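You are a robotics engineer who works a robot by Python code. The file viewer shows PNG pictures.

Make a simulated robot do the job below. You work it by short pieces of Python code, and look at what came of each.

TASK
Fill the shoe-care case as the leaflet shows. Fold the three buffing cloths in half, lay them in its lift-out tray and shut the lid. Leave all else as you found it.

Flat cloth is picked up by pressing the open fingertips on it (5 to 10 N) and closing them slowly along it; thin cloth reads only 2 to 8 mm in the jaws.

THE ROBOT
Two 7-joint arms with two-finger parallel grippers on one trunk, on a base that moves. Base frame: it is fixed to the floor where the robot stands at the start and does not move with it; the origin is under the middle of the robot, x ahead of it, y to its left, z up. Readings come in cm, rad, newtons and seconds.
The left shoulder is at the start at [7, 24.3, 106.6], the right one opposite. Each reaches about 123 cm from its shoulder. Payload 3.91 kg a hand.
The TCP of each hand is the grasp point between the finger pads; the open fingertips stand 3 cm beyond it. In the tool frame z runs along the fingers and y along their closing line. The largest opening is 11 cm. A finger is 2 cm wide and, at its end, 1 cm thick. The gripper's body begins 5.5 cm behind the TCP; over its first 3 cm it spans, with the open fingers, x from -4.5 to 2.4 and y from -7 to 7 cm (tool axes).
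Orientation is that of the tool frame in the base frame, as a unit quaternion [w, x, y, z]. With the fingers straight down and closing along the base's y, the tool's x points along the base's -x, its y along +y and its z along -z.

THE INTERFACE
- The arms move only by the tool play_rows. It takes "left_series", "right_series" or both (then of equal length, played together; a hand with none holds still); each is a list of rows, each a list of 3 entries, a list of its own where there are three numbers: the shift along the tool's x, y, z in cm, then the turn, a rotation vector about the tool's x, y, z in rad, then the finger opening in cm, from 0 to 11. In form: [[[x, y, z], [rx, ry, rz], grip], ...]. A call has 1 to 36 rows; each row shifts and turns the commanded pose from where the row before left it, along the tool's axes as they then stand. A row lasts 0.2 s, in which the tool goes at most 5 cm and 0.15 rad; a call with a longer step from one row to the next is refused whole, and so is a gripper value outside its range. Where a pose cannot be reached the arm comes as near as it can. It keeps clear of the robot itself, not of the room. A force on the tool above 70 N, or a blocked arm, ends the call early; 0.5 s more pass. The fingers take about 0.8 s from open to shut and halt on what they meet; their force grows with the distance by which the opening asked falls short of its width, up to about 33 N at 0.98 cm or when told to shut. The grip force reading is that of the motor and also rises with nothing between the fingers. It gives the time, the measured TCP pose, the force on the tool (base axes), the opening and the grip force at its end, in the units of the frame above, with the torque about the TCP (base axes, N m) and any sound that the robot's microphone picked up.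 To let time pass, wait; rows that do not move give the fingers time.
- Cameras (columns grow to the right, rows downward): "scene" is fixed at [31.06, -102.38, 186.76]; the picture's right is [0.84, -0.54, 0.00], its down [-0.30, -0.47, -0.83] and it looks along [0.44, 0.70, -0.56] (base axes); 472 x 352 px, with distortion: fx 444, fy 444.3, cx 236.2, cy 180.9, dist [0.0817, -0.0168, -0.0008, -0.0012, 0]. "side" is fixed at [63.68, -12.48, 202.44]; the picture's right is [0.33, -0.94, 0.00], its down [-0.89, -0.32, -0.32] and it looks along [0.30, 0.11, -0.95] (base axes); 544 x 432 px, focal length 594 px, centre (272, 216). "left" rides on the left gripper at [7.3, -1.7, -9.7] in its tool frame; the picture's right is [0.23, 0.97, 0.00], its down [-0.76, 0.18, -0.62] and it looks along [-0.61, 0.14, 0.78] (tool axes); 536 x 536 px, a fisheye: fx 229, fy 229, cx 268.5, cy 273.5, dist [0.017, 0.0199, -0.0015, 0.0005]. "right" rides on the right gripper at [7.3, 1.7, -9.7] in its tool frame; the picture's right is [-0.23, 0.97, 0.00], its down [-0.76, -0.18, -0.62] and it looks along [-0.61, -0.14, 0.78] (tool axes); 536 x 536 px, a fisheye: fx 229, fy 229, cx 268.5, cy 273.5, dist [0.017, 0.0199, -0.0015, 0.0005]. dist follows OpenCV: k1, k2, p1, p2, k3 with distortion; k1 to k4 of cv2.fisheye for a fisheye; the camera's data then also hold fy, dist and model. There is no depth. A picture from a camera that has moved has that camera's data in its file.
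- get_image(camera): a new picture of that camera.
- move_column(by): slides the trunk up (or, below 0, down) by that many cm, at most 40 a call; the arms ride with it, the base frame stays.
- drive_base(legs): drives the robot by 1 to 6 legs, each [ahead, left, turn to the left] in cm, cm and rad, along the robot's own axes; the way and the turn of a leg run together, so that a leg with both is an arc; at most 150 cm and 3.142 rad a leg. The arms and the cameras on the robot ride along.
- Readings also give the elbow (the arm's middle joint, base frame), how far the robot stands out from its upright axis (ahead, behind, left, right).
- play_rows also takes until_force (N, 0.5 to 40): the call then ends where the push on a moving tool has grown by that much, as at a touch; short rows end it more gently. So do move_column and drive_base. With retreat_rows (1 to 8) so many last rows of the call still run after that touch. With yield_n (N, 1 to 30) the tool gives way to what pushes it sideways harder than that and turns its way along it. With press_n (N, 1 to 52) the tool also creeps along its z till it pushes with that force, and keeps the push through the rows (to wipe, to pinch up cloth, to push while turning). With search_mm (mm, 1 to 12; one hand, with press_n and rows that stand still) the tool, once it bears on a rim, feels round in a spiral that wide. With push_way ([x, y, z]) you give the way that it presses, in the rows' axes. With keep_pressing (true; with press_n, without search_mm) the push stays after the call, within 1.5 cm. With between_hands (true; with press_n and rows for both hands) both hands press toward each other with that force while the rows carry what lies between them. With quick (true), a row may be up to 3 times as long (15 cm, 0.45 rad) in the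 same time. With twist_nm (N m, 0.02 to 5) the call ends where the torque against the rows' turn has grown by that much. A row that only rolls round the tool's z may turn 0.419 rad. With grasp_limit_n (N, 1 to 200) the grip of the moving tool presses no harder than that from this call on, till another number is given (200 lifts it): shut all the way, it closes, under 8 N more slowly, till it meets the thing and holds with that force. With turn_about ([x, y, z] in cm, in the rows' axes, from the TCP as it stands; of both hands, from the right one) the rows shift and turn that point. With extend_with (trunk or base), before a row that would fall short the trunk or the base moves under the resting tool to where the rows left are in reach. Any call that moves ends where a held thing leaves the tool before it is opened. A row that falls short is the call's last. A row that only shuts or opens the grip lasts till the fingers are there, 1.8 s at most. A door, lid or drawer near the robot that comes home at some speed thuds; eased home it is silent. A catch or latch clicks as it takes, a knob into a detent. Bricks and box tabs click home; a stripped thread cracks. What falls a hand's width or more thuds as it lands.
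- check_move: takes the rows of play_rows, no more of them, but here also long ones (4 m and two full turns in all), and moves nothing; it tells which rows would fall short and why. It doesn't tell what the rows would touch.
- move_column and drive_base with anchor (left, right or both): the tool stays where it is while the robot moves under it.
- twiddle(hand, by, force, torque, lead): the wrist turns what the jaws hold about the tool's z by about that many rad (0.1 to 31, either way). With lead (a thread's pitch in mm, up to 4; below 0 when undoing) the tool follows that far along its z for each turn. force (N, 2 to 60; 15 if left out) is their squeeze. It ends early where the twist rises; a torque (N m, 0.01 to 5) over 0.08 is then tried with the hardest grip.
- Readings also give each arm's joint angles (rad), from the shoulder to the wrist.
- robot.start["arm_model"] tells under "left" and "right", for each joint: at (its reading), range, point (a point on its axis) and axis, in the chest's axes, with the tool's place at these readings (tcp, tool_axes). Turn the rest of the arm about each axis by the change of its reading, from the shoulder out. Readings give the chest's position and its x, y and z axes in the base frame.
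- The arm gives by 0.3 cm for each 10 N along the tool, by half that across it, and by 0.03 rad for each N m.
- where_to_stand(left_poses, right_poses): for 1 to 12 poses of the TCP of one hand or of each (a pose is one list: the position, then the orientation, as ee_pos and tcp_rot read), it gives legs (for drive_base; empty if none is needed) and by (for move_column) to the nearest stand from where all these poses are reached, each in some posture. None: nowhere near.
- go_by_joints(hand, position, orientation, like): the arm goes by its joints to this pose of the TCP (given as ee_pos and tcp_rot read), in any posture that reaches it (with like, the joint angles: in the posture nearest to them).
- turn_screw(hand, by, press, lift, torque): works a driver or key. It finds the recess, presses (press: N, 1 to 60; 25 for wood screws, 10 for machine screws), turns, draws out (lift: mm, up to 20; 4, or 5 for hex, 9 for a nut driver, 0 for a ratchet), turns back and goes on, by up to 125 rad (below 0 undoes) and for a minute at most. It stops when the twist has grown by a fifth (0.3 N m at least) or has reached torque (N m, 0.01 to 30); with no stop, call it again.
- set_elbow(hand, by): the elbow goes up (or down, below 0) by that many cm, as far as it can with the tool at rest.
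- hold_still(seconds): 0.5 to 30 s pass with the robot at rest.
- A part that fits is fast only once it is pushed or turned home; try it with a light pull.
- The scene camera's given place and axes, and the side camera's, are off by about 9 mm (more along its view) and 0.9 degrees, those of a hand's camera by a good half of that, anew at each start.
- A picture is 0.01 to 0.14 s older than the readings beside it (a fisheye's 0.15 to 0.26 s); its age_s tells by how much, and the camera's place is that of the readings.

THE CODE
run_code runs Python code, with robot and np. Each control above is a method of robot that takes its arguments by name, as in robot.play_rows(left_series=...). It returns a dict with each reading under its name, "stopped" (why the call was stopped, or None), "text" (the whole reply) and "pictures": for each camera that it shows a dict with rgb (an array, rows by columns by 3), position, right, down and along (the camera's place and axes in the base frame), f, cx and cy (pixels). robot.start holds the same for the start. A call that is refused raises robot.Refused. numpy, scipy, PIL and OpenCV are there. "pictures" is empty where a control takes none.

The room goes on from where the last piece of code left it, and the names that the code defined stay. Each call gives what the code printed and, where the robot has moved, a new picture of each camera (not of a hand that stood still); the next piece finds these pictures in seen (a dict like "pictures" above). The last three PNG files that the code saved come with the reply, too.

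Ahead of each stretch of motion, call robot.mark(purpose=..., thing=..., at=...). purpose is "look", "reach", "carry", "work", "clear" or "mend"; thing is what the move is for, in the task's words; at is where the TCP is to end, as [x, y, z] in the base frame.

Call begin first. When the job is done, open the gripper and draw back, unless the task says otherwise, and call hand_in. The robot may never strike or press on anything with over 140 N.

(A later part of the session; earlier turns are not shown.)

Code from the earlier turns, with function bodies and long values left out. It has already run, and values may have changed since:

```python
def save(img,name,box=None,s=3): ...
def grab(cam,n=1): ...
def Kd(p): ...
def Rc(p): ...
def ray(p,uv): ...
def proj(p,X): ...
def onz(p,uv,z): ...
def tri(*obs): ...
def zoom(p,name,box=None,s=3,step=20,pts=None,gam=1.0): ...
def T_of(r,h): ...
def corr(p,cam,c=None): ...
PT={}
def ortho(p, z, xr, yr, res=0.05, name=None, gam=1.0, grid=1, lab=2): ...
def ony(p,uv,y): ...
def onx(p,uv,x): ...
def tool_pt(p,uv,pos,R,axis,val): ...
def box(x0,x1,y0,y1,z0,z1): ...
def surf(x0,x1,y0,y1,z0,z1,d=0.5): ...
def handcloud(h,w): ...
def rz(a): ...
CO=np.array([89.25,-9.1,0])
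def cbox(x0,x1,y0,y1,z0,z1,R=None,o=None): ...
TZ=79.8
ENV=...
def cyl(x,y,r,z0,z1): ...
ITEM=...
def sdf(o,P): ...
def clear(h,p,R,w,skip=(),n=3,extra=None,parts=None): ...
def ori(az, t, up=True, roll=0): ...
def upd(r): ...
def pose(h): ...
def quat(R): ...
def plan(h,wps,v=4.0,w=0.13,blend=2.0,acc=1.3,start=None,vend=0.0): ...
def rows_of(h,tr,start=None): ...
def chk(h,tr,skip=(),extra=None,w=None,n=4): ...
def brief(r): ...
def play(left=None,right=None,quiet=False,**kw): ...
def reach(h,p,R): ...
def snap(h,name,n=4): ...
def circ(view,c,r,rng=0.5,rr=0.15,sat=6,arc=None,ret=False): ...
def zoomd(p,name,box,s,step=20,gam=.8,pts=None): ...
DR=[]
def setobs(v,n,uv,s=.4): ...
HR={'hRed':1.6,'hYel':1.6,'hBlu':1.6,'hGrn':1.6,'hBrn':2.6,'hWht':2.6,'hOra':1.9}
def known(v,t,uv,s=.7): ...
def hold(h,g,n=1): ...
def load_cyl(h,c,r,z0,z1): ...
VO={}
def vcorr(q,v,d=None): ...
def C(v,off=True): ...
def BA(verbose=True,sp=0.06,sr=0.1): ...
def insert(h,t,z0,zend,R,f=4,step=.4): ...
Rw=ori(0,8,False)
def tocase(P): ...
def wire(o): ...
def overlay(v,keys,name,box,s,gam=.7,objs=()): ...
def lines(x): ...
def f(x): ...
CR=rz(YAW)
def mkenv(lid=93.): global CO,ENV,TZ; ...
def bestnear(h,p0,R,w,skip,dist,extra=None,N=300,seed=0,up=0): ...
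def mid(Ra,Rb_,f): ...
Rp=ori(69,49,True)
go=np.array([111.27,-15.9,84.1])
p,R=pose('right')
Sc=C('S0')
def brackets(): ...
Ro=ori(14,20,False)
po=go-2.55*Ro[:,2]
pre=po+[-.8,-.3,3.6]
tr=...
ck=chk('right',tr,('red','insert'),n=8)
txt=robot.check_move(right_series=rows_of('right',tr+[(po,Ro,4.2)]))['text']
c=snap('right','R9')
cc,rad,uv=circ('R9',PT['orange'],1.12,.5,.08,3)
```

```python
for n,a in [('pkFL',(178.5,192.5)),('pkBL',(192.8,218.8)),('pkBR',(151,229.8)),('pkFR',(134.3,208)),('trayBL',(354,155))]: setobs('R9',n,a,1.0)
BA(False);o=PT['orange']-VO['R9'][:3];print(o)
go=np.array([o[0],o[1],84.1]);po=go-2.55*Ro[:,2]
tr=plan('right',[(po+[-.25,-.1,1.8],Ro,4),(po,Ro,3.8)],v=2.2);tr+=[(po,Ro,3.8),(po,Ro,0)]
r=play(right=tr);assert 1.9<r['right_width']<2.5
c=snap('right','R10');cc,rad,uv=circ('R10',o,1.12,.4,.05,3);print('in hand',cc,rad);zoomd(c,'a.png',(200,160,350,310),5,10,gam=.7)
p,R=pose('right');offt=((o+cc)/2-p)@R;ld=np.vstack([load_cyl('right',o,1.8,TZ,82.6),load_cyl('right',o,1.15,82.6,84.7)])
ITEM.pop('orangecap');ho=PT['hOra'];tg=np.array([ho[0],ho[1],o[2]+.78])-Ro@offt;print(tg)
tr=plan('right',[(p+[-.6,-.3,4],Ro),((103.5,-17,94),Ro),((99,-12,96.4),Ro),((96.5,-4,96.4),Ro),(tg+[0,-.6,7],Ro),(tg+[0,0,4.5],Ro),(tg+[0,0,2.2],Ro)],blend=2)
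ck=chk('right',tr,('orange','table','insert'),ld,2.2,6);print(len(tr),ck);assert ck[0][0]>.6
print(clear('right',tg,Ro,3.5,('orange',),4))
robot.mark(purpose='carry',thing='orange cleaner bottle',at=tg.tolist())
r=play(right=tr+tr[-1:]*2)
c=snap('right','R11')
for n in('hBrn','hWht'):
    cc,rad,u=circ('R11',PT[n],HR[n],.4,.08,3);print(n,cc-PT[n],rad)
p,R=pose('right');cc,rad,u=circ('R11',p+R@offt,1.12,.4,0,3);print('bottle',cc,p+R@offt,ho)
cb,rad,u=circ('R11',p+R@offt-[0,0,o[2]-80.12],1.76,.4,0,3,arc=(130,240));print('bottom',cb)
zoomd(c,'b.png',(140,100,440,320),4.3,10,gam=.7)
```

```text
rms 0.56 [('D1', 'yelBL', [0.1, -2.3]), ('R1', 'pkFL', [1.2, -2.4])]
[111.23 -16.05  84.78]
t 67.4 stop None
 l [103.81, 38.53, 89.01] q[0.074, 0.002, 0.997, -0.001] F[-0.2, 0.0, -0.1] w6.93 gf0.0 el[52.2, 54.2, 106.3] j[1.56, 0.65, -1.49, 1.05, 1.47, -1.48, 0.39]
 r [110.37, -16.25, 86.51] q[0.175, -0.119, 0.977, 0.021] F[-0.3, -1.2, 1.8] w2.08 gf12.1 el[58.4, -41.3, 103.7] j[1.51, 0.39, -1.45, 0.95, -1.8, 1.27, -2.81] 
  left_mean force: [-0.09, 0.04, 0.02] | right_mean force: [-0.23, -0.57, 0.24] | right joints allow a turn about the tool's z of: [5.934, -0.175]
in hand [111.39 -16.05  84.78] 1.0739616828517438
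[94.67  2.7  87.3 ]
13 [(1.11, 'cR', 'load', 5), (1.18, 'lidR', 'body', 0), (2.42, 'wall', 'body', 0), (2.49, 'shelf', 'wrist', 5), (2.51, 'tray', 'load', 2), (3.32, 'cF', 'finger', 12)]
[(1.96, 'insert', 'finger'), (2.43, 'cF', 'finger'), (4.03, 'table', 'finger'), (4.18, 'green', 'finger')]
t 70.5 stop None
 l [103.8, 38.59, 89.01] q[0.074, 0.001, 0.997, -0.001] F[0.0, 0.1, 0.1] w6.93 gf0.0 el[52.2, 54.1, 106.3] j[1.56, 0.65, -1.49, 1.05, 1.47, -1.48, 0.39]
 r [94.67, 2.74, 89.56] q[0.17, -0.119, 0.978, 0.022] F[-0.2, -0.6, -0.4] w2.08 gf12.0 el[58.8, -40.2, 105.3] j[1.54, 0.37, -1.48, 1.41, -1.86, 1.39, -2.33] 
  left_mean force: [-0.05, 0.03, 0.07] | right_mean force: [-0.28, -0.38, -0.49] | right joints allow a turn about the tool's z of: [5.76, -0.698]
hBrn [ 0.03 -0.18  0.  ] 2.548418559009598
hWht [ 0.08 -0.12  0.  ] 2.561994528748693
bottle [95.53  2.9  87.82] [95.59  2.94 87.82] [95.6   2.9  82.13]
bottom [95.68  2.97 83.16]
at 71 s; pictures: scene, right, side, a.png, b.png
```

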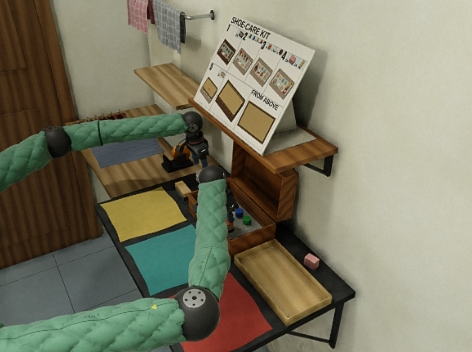

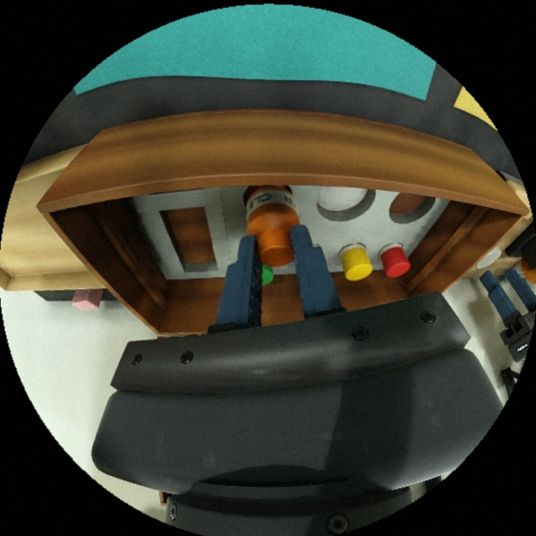

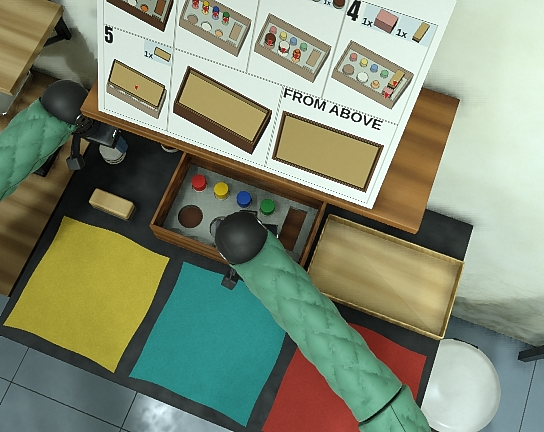

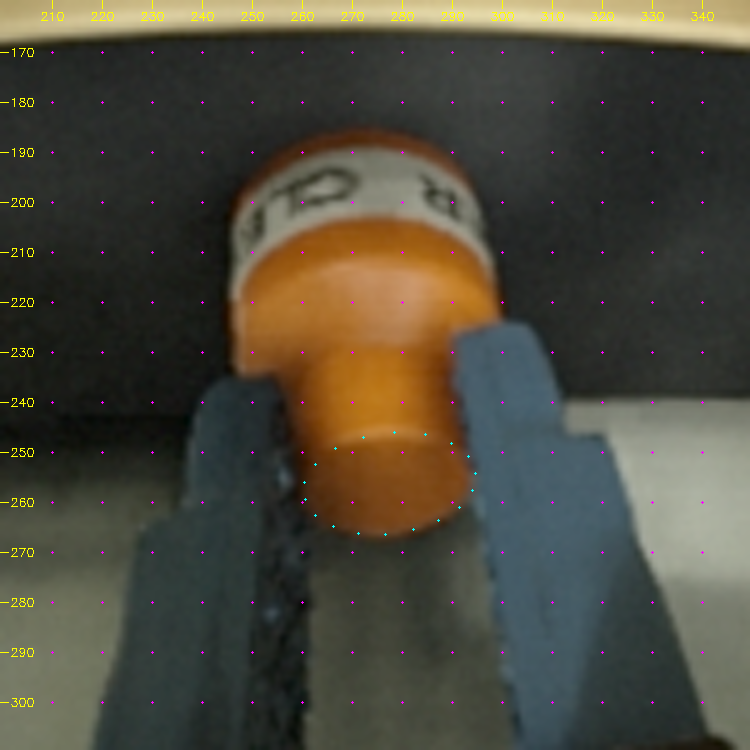

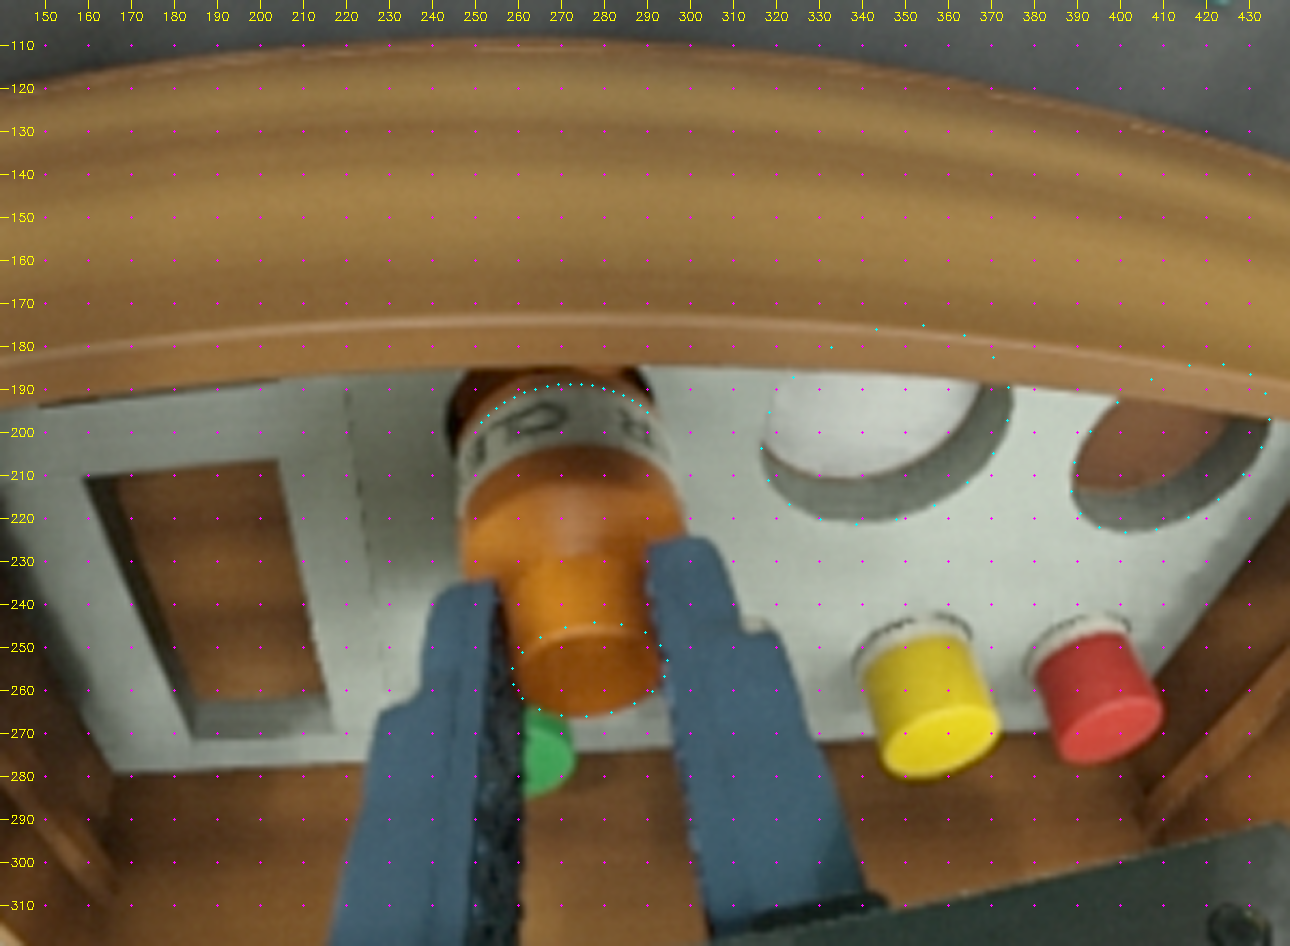

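```python
p,R=pose('right')
r=insert('right',p[:2]+[.03,-.08],p[2],87.3,Ro)
```

```text
t 72.9 stop stopped in row 9 (right hand): the force on the tool changed by as much as was asked; the commanded pose now lies on the row's line, as far along as the tool got
 l [103.83, 38.55, 88.97] q[0.074, 0.002, 0.997, -0.001] F[-0.2, 0.3, 0.1] w6.93 gf0.0 el[52.2, 54.1, 106.3] j[1.56, 0.65, -1.49, 1.05, 1.47, -1.48, 0.39]
 r [94.76, 2.65, 87.29] q[0.173, -0.119, 0.978, 0.019] F[-0.2, -0.4, -0.4] w2.08 gf12.1 el[58.7, -40.3, 104.2] j[1.52, 0.37, -1.5, 1.41, -1.89, 1.37, -2.32] 
  right joints allow a turn about the tool's z of: [5.76, -0.698] | stopped in row 9 (right hand): the force on the tool changed by as much as was asked; the commanded pose now lies on the row's line, as far along as the tool got
at 73 s; pictures: scene, right, side
```

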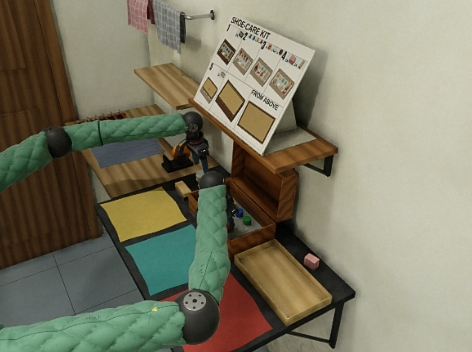

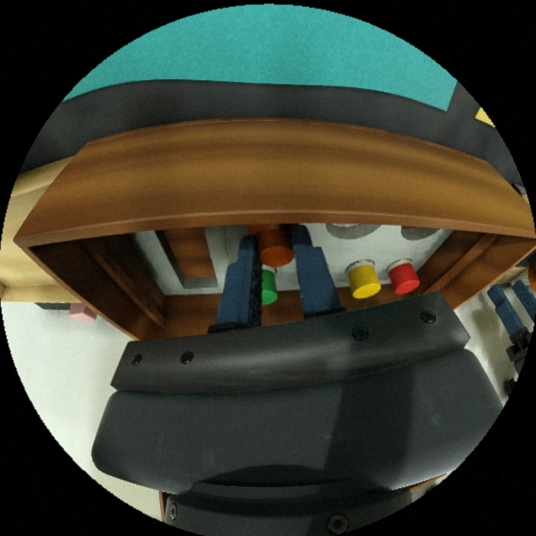

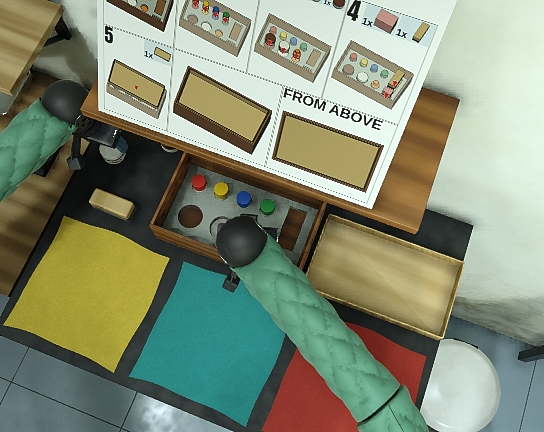

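```python
snap('right','R12');c=snap('left','L10')
cc,rad,uv=circ('L10',PT['whtTop'],2.48,.4,.08,3);print('white',cc,rad,PT['whtTop']);setobs('L10','whtTop',uv);DR.clear()
ITEM['orange']=cyl(95.6,2.88,1.8,TZ,83.5);ITEM['orangecap']=cyl(95.6,2.88,1.1,TZ,85.55)
pk=np.array([PT[k] for k in('pkFL','pkBL','pkBR','pkFR')]);print(pk);pc=pk.mean(0)
d=(pk[0]-pk[3]+pk[1]-pk[2])/2;pyaw=np.degrees(np.arctan2(-d[0],d[1]));print(pc,pyaw,np.linalg.norm(d))
ITEM['pink']=cbox(-1.45,1.45,-2.15,2.15,TZ,82.8,rz(np.radians(pyaw)),np.array([pc[0],pc[1],0]))
Rk=ori(pyaw,8,False);gk=np.array([pc[0],pc[1],82.2]);pkk=gk-2.6*Rk[:,2];print(clear('right',pkk,Rk,6,('pink',)))
p,R=pose('right');pre=pkk+[-.8,-.1,4]
trr=plan('right',[(p+[-.1,0,4],R,3.6),((95.5,0,94),R,4),((98,-13,94),mid(R,Rk,.5),5.5),(pre+[-2.5,1,2],Rk,6.2),(pre,Rk,6.2)],blend=2.5,start=(p,R,3.4))
ck=chk('right',trr,('orangecap','insert'),n=5);print(len(trr),ck)
txt=robot.check_move(right_series=rows_of('right',trr+[(pkk,Rk,6)]))['text'];print(txt)
assert ck[0][0]>.5 and 'every row' in txt
gw=np.array([cc[0],cc[1],82.55]);pw=gw-2.45*Rw[:,2];print(pw)
trl=plan('left',[(pw+[0,0,2.2],Rw,6.9),(pw,Rw,6.6)],v=2)
robot.mark(purpose='clear',thing='orange cleaner bottle',at=(p+[0,0,4]).tolist())
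play(right=hold('right',3.4,2),quiet=True)
robot.mark(purpose='reach',thing='white jar',at=pw.tolist())
trl=hold('left',7,len(trr)-len(trl))+trl
r=play(left=trl+[(pw,Rw,6.6),(pw,Rw,0)],right=trr)
c=snap('left','L11');cc,rad,uv=circ('L11',PT['whtTop'],2.48,.4,.08,3);print('in hand',cc,rad);zoomd(c,'a.png',(170,150,350,320),5,10,gam=.9)
```

```text
white [104.33  38.45  83.49] 2.4951576548313463 [104.31  38.51  83.49]
[[108.97 -23.08  83.09]
 [111.58 -22.43  83.11]
 [112.38 -26.44  83.12]
 [109.69 -27.08  83.09]]
[110.65 -24.76  83.1 ] 10.73604608265641 4.07651728940849
[(0.79, 'wall', 'body'), (1.56, 'table', 'finger'), (2.97, 'tray', 'finger')]
13 [(1.59, 'wall', 'body', 12), (1.63, 'orange', 'finger', 0), (2.04, 'cR', 'finger', 4), (2.14, 'brRs', 'wrist', 10), (2.83, 'cF', 'finger', 0)]
every row is in reach
[103.99  38.45  84.98]
t 78.3 stop None
 l [103.98, 38.46, 85.0] q[0.068, -0.003, 0.998, -0.001] F[0.3, 0.8, 0.9] w4.88 gf12.3 el[52.4, 53.8, 104.2] j[1.52, 0.64, -1.48, 1.03, 1.45, -1.46, 0.39]
 r [109.57, -24.89, 88.77] q[0.071, -0.094, 0.993, 0.009] F[0.0, -0.3, -0.1] w6.30 gf0.0 el[58.3, -41.8, 106.1] j[1.56, 0.4, -1.46, 0.81, -1.68, 1.48, -2.92] 
  left_mean force: [0.14, 0.16, 0.19] | right_mean force: [-0.18, -0.38, -0.11] | left joints allow a turn about the tool's z of: [3.316, -2.618] | right joints allow a turn about the tool's z of: [5.934, 0.0]
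in hand [104.23  38.42  83.49] 2.4782481653087003
at 78 s; pictures: scene, right, left, side, a.png
```

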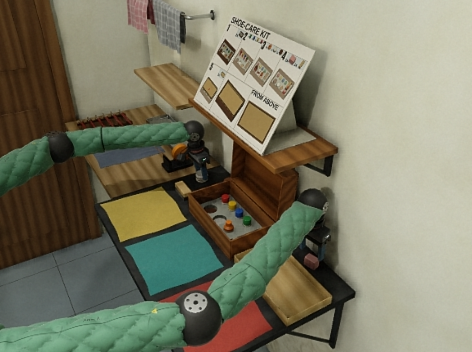

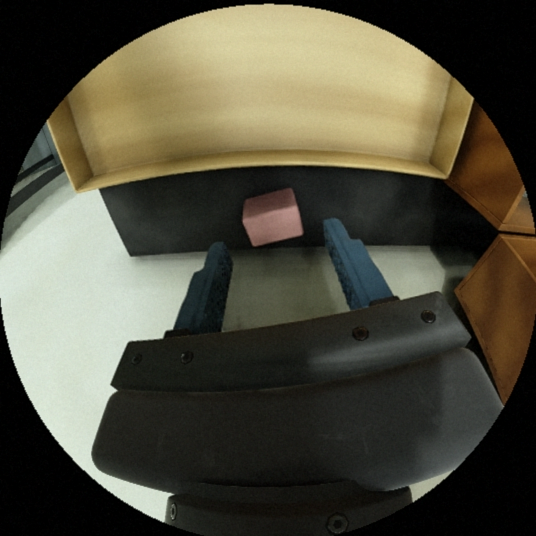

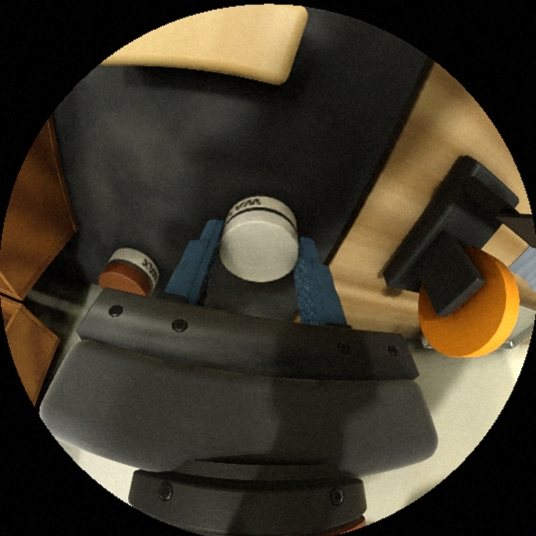

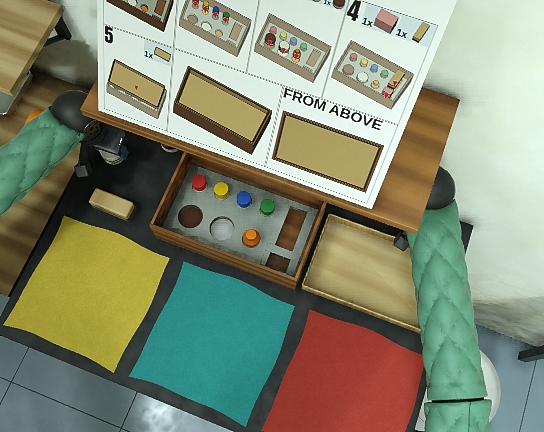

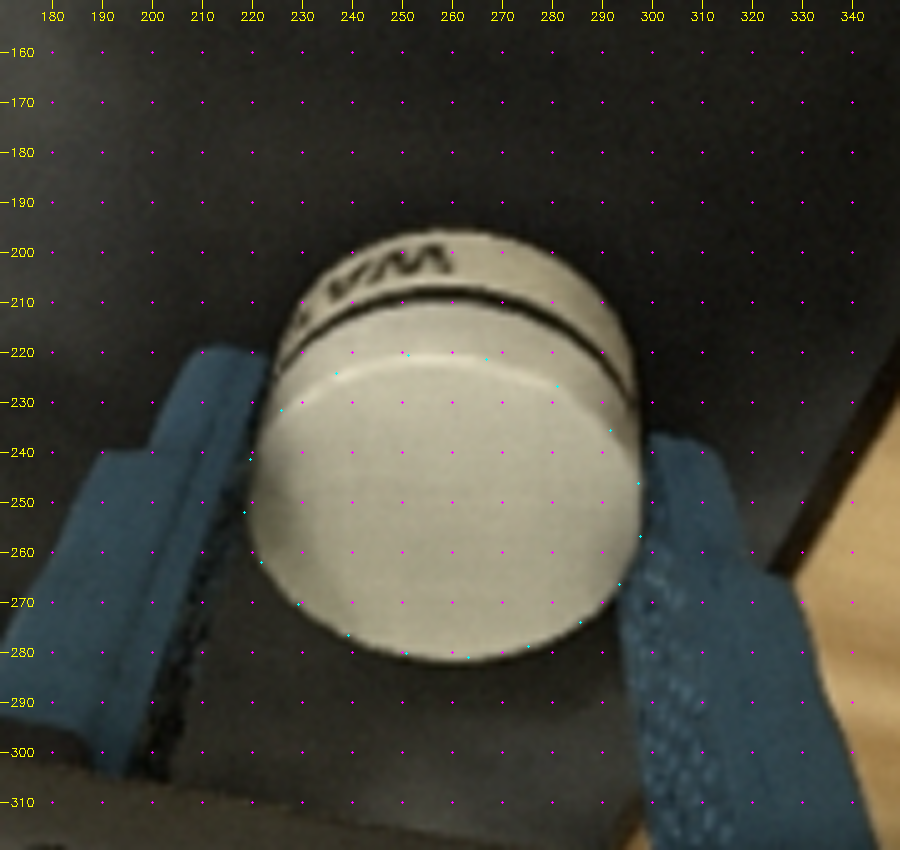

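```python
p,R=pose('left');o=np.array([104.28,38.44,83.49]);offt=(o-p)@R;ld=load_cyl('left',o,2.5,TZ,83.5)
ho=PT['hWht'];tg=np.array([ho[0],ho[1],o[2]+.78])-Rw@offt;print(tg,clear('left',tg,Rw,5.7,('white','insert'),4))
tr=plan('left',[(p+[-.3,-.3,4],Rw),((100,30,94),Rw),((97.5,24,95.3),Rw),((96,15,95.2),Rw),(tg+[0,.5,7],Rw),(tg+[0,0,4.5],Rw),(tg+[0,0,2.2],Rw)],blend=2)
ck=chk('left',tr,('white','table','insert'),ld,4.9,6);print(len(tr),ck);assert ck[0][0]>.6
robot.mark(purpose='carry',thing='white jar',at=tg.tolist())
r=play(left=tr+tr[-1:]*2)
c=snap('left','L12')
cc,rad,u=circ('L12',PT['hBrn'],2.62,.4,0,3);print('hBrn',cc-PT['hBrn'],rad)
p,R=pose('left');cc,rad,u=circ('L12',p+R@offt,2.48,.4,0,3);print('jar',cc,p+R@offt,ho)
cb,rad,u=circ('L12',p+R@offt-[0,0,o[2]-80.12],2.46,.4,0,3,arc=(130,230));print('bottom',cb)
zoomd(c,'b.png',(120,100,420,320),4.3,10,gam=.7)
```

```text
[95.47  9.52 85.78] [(1.1, 'orange', 'finger'), (1.29, 'orangecap', 'finger'), (2.57, 'table', 'finger'), (3.1, 'cF', 'body')]
14 [(1.55, 'cL', 'load', 6), (1.71, 'brLt', 'wrist', 6), (2.08, 'orange', 'finger', 13), (2.2, 'orangecap', 'finger', 12), (2.36, 'orange', 'load', 12), (2.53, 'shelf', 'wrist', 6)]
t 82.1 stop None
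 l [95.35, 9.49, 87.83] q[0.071, 0.001, 0.997, 0.003] F[-0.3, 0.0, -0.6] w4.88 gf12.3 el[56.8, 45.6, 105.7] j[1.55, 0.47, -1.51, 1.36, 1.42, -1.52, 0.88]
 r [109.57, -24.99, 88.73] q[0.071, -0.094, 0.993, 0.009] F[-0.1, -0.2, -0.2] w6.30 gf0.1 el[58.3, -41.8, 106.1] j[1.56, 0.4, -1.46, 0.81, -1.68, 1.48, -2.92] 
  left_mean force: [-0.27, -0.02, -0.46] | right_mean force: [-0.23, -0.26, -0.13] | left joints allow a turn about the tool's z of: [3.84, -2.094]
hBrn [-0.03 -0.05  0.  ] 2.62
jar [95.63  9.47 86.32] [95.66  9.48 86.32] [95.77  9.5  82.12]
bottom [95.6   9.49 82.95]
at 82 s; pictures: scene, left, side, b.png
```

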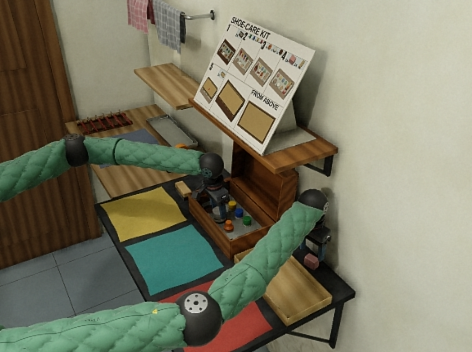

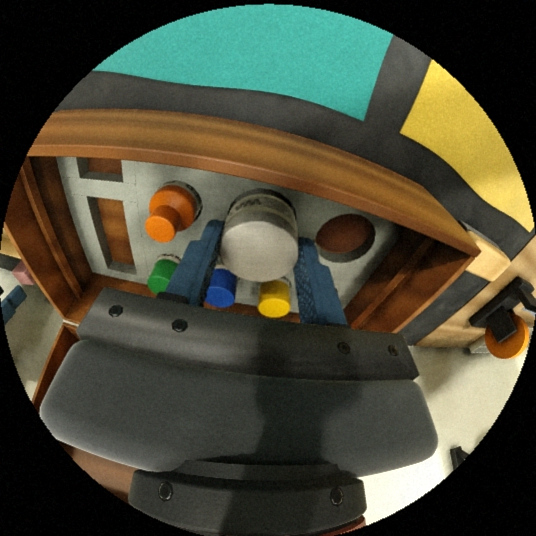

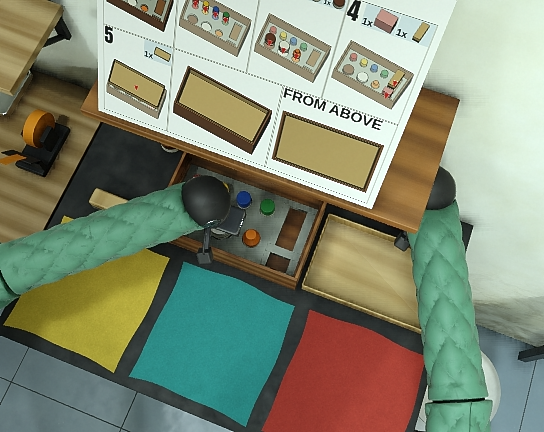

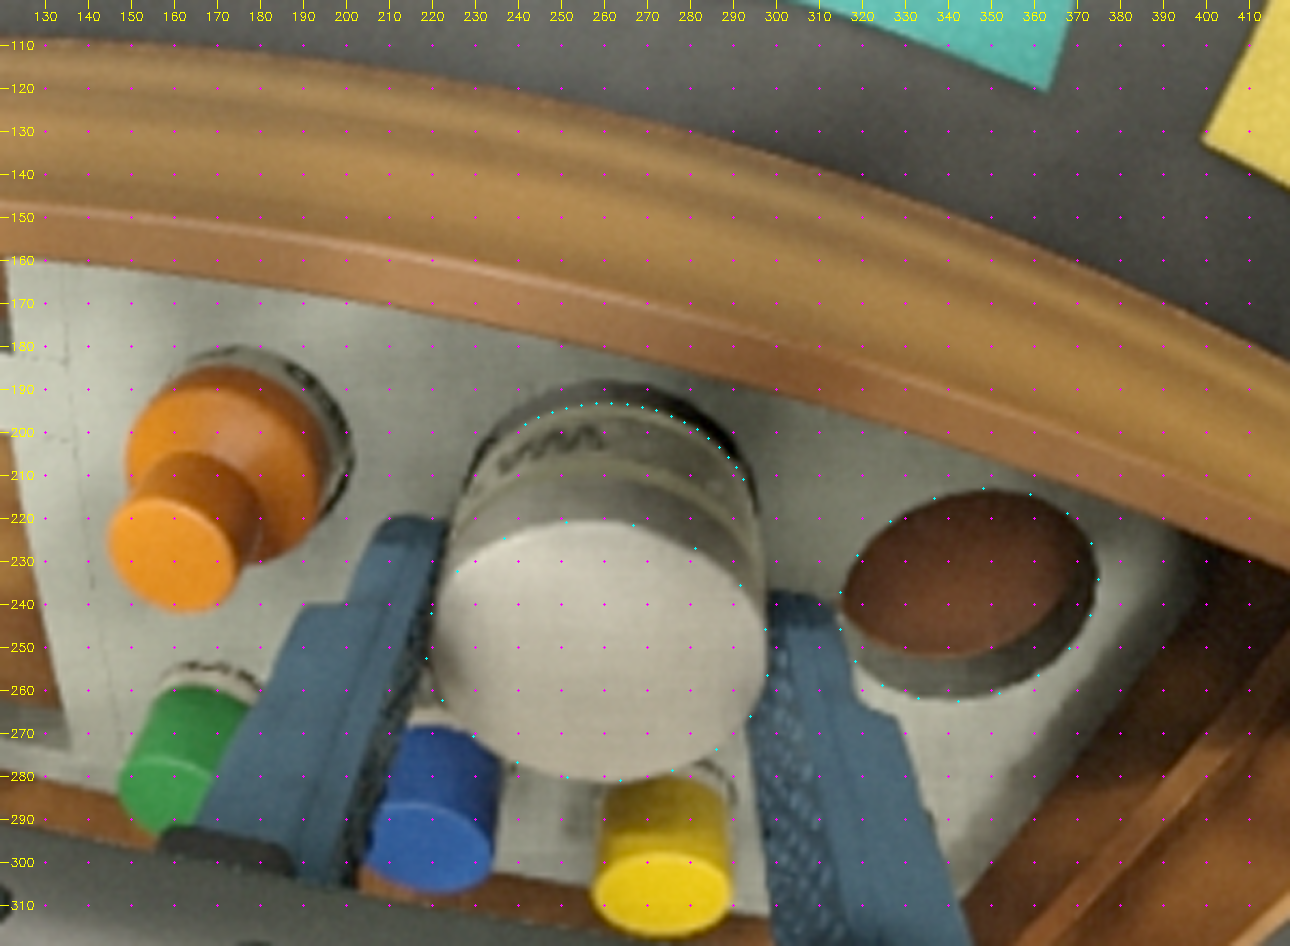

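```python
p,R=pose('left')
r=insert('left',p[:2]+[.12,-.01],p[2],85.75,Rw)
ITEM['white']=cyl(95.77,9.5,2.5,TZ,84.3)
print(PT['brown']);b=PT['brown'];ITEM['brown']=cyl(b[0],b[1],2.5,TZ,83.5)
for t in(12,18):
  for az in(-10,-20,-30,-40,-50,-60):
    R=ori(az,t,False);q=np.array([b[0],b[1],82.6])-2.45*R[:,2];q2=np.r_[PT['hBrn'][:2],83.38]-2.45*R[:,2]
    print(t,az,clear('left',q,R,6.2,('brown','table'),2),clear('left',q2,R,5.6,('brown','insert'),2))
```

```text
t 84.5 stop stopped in row 9 (left hand): the force on the tool changed by as much as was asked; the commanded pose now lies on the row's line, as far along as the tool got
 l [95.49, 9.56, 85.8] q[0.071, 0.002, 0.997, -0.003] F[-0.1, 0.2, -0.5] w4.88 gf12.5 el[56.7, 45.7, 104.4] j[1.52, 0.48, -1.51, 1.36, 1.41, -1.5, 0.88]
 r [109.5, -25.01, 88.74] q[0.071, -0.094, 0.993, 0.009] F[-0.4, -0.2, -0.4] w6.30 gf0.1 el[58.2, -41.9, 106.1] j[1.56, 0.4, -1.46, 0.81, -1.68, 1.48, -2.92] 
  left joints allow a turn about the tool's z of: [3.84, -2.094] | stopped in row 9 (left hand): the force on the tool changed by as much as was asked; the commanded pose now lies on the row's line, as far along as the tool got
[111.23  27.42  83.5 ]
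12 -10 [(0.43, 'lidL', 'body'), (1.13, 'lidB', 'body')] [(-0.29, 'ledL', 'finger'), (0.14, 'cL', 'finger')]
12 -20 [(0.53, 'lidL', 'body'), (1.44, 'lidB', 'body')] [(-0.29, 'ledL', 'finger'), (-0.06, 'cL', 'finger')]
12 -30 [(0.8, 'lidL', 'body'), (1.6, 'lidB', 'body')] [(-0.29, 'ledL', 'finger'), (-0.1, 'cL', 'finger')]
12 -40 [(1.22, 'lidL', 'body'), (1.46, 'wall', 'body')] [(-0.26, 'ledL', 'finger'), (-0.02, 'cL', 'finger')]
12 -50 [(0.85, 'wall', 'body'), (1.92, 'lidL', 'body')] [(0.05, 'ledL', 'finger'), (0.21, 'cL', 'finger')]
12 -60 [(0.38, 'wall', 'body'), (2.31, 'lidL', 'body')] [(0.44, 'ledL', 'finger'), (0.57, 'cL', 'finger')]
18 -10 [(0.56, 'lidL', 'body'), (1.11, 'lidB', 'body')] [(-0.39, 'ledL', 'finger'), (0.06, 'cL', 'finger')]
18 -20 [(0.81, 'lidL', 'body'), (1.55, 'lidB', 'body')] [(-0.39, 'ledL', 'finger'), (-0.23, 'cL', 'finger')]
18 -30 [(1.21, 'lidL', 'body'), (1.83, 'lidB', 'body')] [(-0.39, 'ledL', 'finger'), (-0.3, 'cL', 'finger')]
18 -40 [(1.87, 'lidL', 'body'), (2.03, 'wall', 'finger')] [(-0.39, 'ledL', 'finger'), (-0.26, 'cL', 'finger')]
18 -50 [(1.43, 'wall', 'body'), (2.63, 'cB', 'finger')] [(-0.2, 'cL', 'finger'), (-0.13, 'ledL', 'finger')]
18 -60 [(0.84, 'wall', 'body'), (2.91, 'cB', 'finger')] [(0.11, 'cL', 'finger'), (0.14, 'ledL', 'finger')]
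at 85 s; pictures: scene, left, side
```

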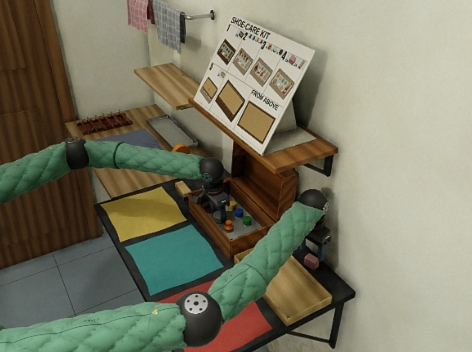

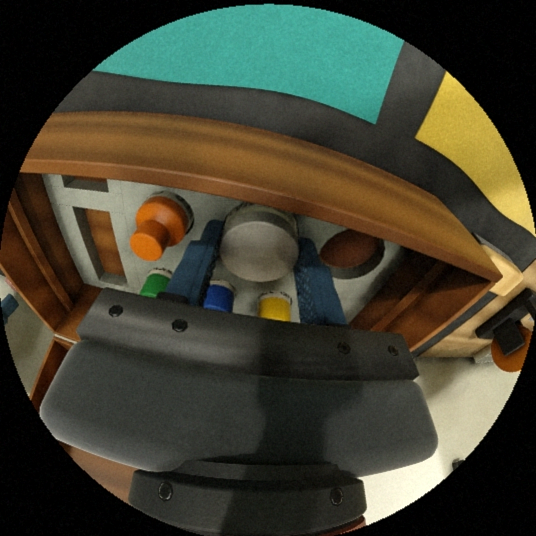

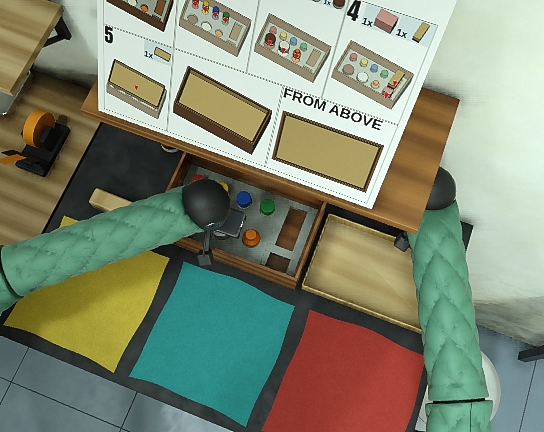

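```python
for az in(-70,-80,-90):
    R=ori(az,14,False);q2=np.r_[PT['hBrn'][:2],83.38]-2.45*R[:,2];print(az,clear('left',q2,R,5.7,('brown','insert'),3))
Rn=ori(-42,14,False);gn=np.array([b[0],b[1],82.6]);pn=gn-2.45*Rn[:,2];print(clear('left',pn,Rn,6.4,('brown','table'),3))
p,R=pose('left');pre=pn+[-.5,.5,3.8]
tr=plan('left',[(p+[-.1,0,4],R,5.8),((95.8,12,94),R,6),((99,27,94.2),mid(R,Rn,.6),6.4),(pre+[-2.5,1.5,2],Rn,6.5),(pre,Rn,6.5)],blend=2.5,start=(p,R,5.7))
ck=chk('left',tr,('white','insert'),n=5);print(len(tr),ck)
txt=robot.check_move(left_series=rows_of('left',tr+[(pn,Rn,6)]))['text'];print(txt)
assert ck[0][0]>.5 and 'every row' in txt
robot.mark(purpose='clear',thing='white jar',at=(p+[0,0,4]).tolist())
play(left=hold('left',5.7,2),quiet=True)
robot.mark(purpose='reach',thing='brown jar',at=pn.tolist())
r=play(left=tr+tr[-1:]*2)
c=snap('left','L13');cc,rad,uv=circ('L13',PT['brown'],2.48,.4,.08,3);print('brown',cc,rad,PT['brown']);zoomd(c,'a.png',(120,100,420,320),4,10,gam=.8)
```

```text
-70 [(0.78, 'cL', 'finger'), (0.82, 'ledL', 'finger'), (0.99, 'cF', 'finger')]
-80 [(1.15, 'cL', 'finger'), (1.18, 'cF', 'finger'), (1.44, 'ledL', 'finger')]
-90 [(1.52, 'cF', 'finger'), (1.57, 'red', 'finger'), (1.73, 'cL', 'body')]
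[(1.55, 'lidL', 'body'), (1.55, 'wall', 'body'), (2.04, 'lidB', 'body')]
13 [(1.24, 'orange', 'finger', 0), (1.7, 'orangecap', 'finger', 0), (2.06, 'wall', 'body', 12), (2.11, 'cL', 'finger', 4), (2.25, 'lidL', 'body', 12)]
every row is in reach
t 89.0 stop None
 l [110.28, 28.29, 88.93] q[0.111, 0.354, 0.928, -0.042] F[0.5, 0.4, 0.2] w6.60 gf0.1 el[57.3, 44.3, 105.1] j[1.53, 0.45, -1.4, 0.79, 1.52, -1.42, -0.39]
 r [109.49, -24.94, 88.74] q[0.071, -0.094, 0.993, 0.009] F[-0.1, -0.3, -0.2] w6.30 gf0.1 el[58.2, -42.0, 106.0] j[1.55, 0.4, -1.46, 0.82, -1.69, 1.48, -2.92] 
  left_mean force: [0.66, 0.4, 0.24] | right_mean force: [-0.17, -0.28, -0.21] | left joints allow a turn about the tool's z of: [2.443, -3.316]
brown [111.25  27.31  83.5 ] 2.4873354591325594 [111.23  27.42  83.5 ]
at 89 s; pictures: scene, left, side, a.png
```

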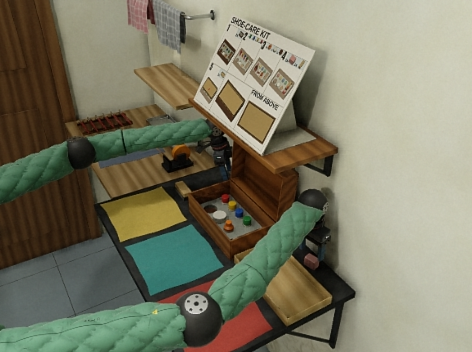

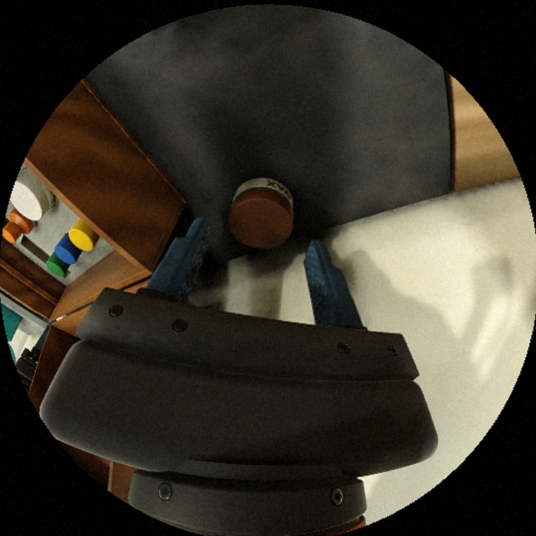

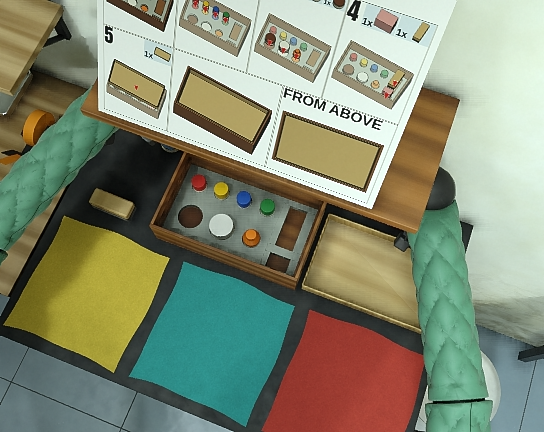

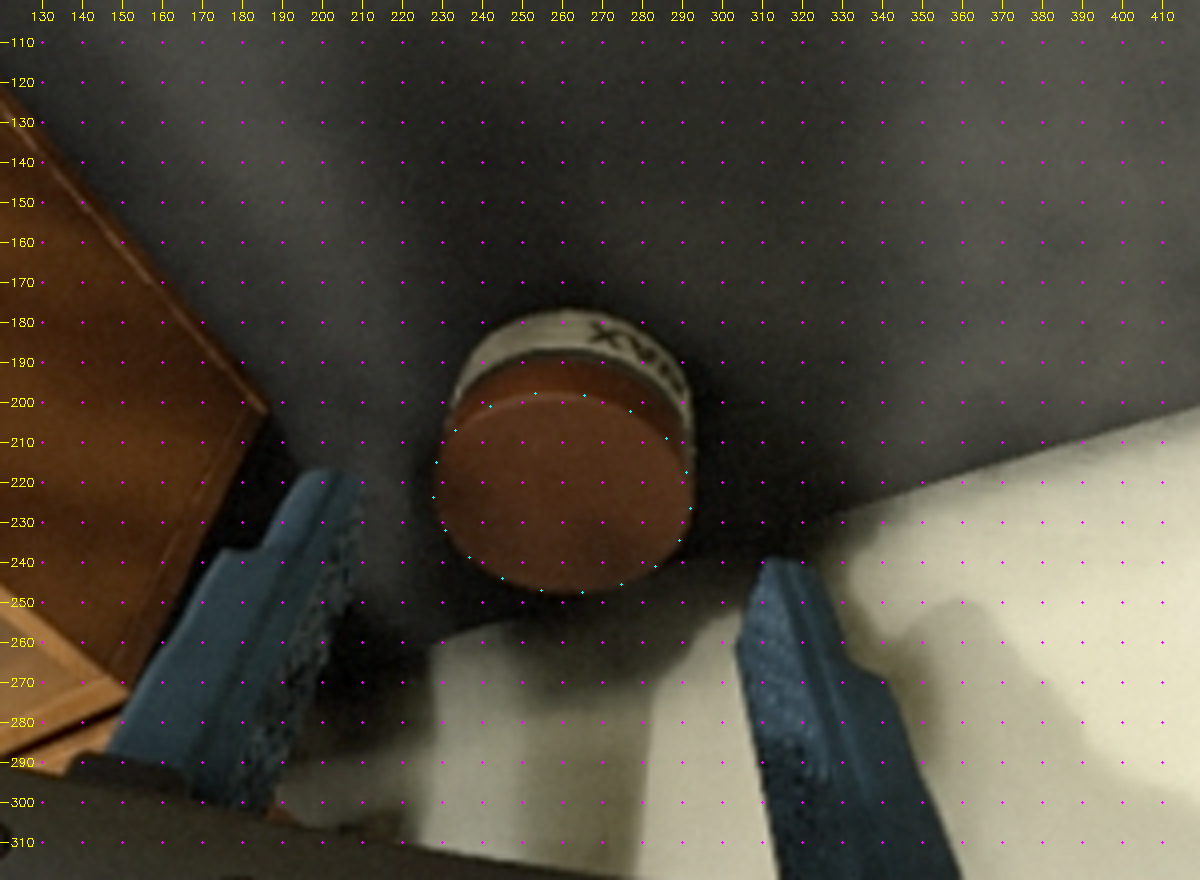

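```python
o=np.array([111.25,27.33,83.5]);pn=np.array([o[0],o[1],82.6])-2.45*Rn[:,2]
tr=plan('left',[(pn+[-.15,.15,2],Rn,6.5),(pn,Rn,6.3)],v=2.2);tr+=[(pn,Rn,6.3),(pn,Rn,0)]
r=play(left=tr);assert 4.7<r['left_width']<5.1
c=snap('left','L14');cc,rad,uv=circ('L14',o,2.48,.4,.05,3);print('in hand',cc,rad);DR.clear()
p,R=pose('left');offt=((o+cc)/2-p)@R;ld=load_cyl('left',o,2.5,TZ,83.5)
Rn2=ori(-85,14,False);ho=PT['hBrn'];tg=np.array([ho[0],ho[1],o[2]+.78])-Rn2@offt;print(tg)
tr=plan('left',[(p+[-.6,.5,4],Rn),((103,29.5,93),mid(Rn,Rn2,.3)),((98,25,95.3),mid(Rn,Rn2,.8)),((96.1,19,95.2),Rn2),(tg+[0,0,7],Rn2),(tg+[0,0,4.5],Rn2),(tg+[0,0,2.2],Rn2)],blend=2)
ck=chk('left',tr,('brown','table','insert'),ld,4.9,6);print(len(tr),ck);assert ck[0][0]>.6
robot.mark(purpose='carry',thing='brown jar',at=tg.tolist())
r=play(left=tr+tr[-1:]*2)
c=snap('left','L15')
p,R=pose('left');cc,rad,u=circ('L15',p+R@offt,2.48,.4,0,3);print('jar',cc,p+R@offt,ho)
cb,rad,u=circ('L15',p+R@offt-[0,0,o[2]-80.12],2.46,.4,0,3,arc=(45,145));print('bottom',cb)
zoomd(c,'b.png',(120,100,420,320),4.3,10,gam=.7)
overlay('L15',['cL','cF'],'c.png',(0,0,536,340),2.4)
```

```text
t 91.6 stop None
 l [110.78, 27.73, 84.97] q[0.114, 0.356, 0.926, -0.046] F[1.2, 0.7, 0.1] w4.88 gf12.7 el[57.6, 43.5, 103.5] j[1.5, 0.43, -1.42, 0.77, 1.54, -1.37, -0.41]
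 r [109.49, -24.93, 88.74] q[0.071, -0.094, 0.993, 0.009] F[-0.1, -0.2, -0.3] w6.30 gf0.0 el[58.2, -42.0, 106.0] j[1.55, 0.4, -1.46, 0.82, -1.69, 1.48, -2.92] 
  left_mean force: [0.76, 0.49, 0.22] | right_mean force: [-0.13, -0.24, -0.28] | left joints allow a turn about the tool's z of: [2.443, -3.316]
in hand [111.18  27.28  83.5 ] 2.4974066342293355
[95.92 17.29 85.75]
13 [(1.31, 'cL', 'load', 8), (1.48, 'ledL', 'load', 10), (1.65, 'lidL', 'body', 0), (1.69, 'wall', 'body', 0), (1.85, 'cF', 'finger', 12), (2.0, 'brLt', 'wrist', 7)]
t 94.7 stop None
 l [95.83, 17.31, 87.85] q[0.091, 0.672, 0.731, -0.08] F[1.2, 0.8, -0.4] w4.88 gf12.6 el[53.8, 51.3, 102.6] j[1.47, 0.59, -1.38, 1.31, 1.61, -1.49, -0.78]
 r [109.48, -24.94, 88.75] q[0.071, -0.094, 0.993, 0.009] F[-0.2, -0.2, -0.3] w6.30 gf0.0 el[58.2, -41.9, 106.0] j[1.55, 0.4, -1.46, 0.81, -1.69, 1.48, -2.92] 
  left_mean force: [1.22, 0.81, -0.63] | right_mean force: [-0.15, -0.26, -0.25] | left joints allow a turn about the tool's z of: [2.094, -3.84]
jar [95.88 16.65 86.38] [95.87 16.71 86.38] [95.95 16.68 82.14]
bottom [95.88 17.12 83.  ]
at 95 s; pictures: scene, left, side, b.png, c.png
```

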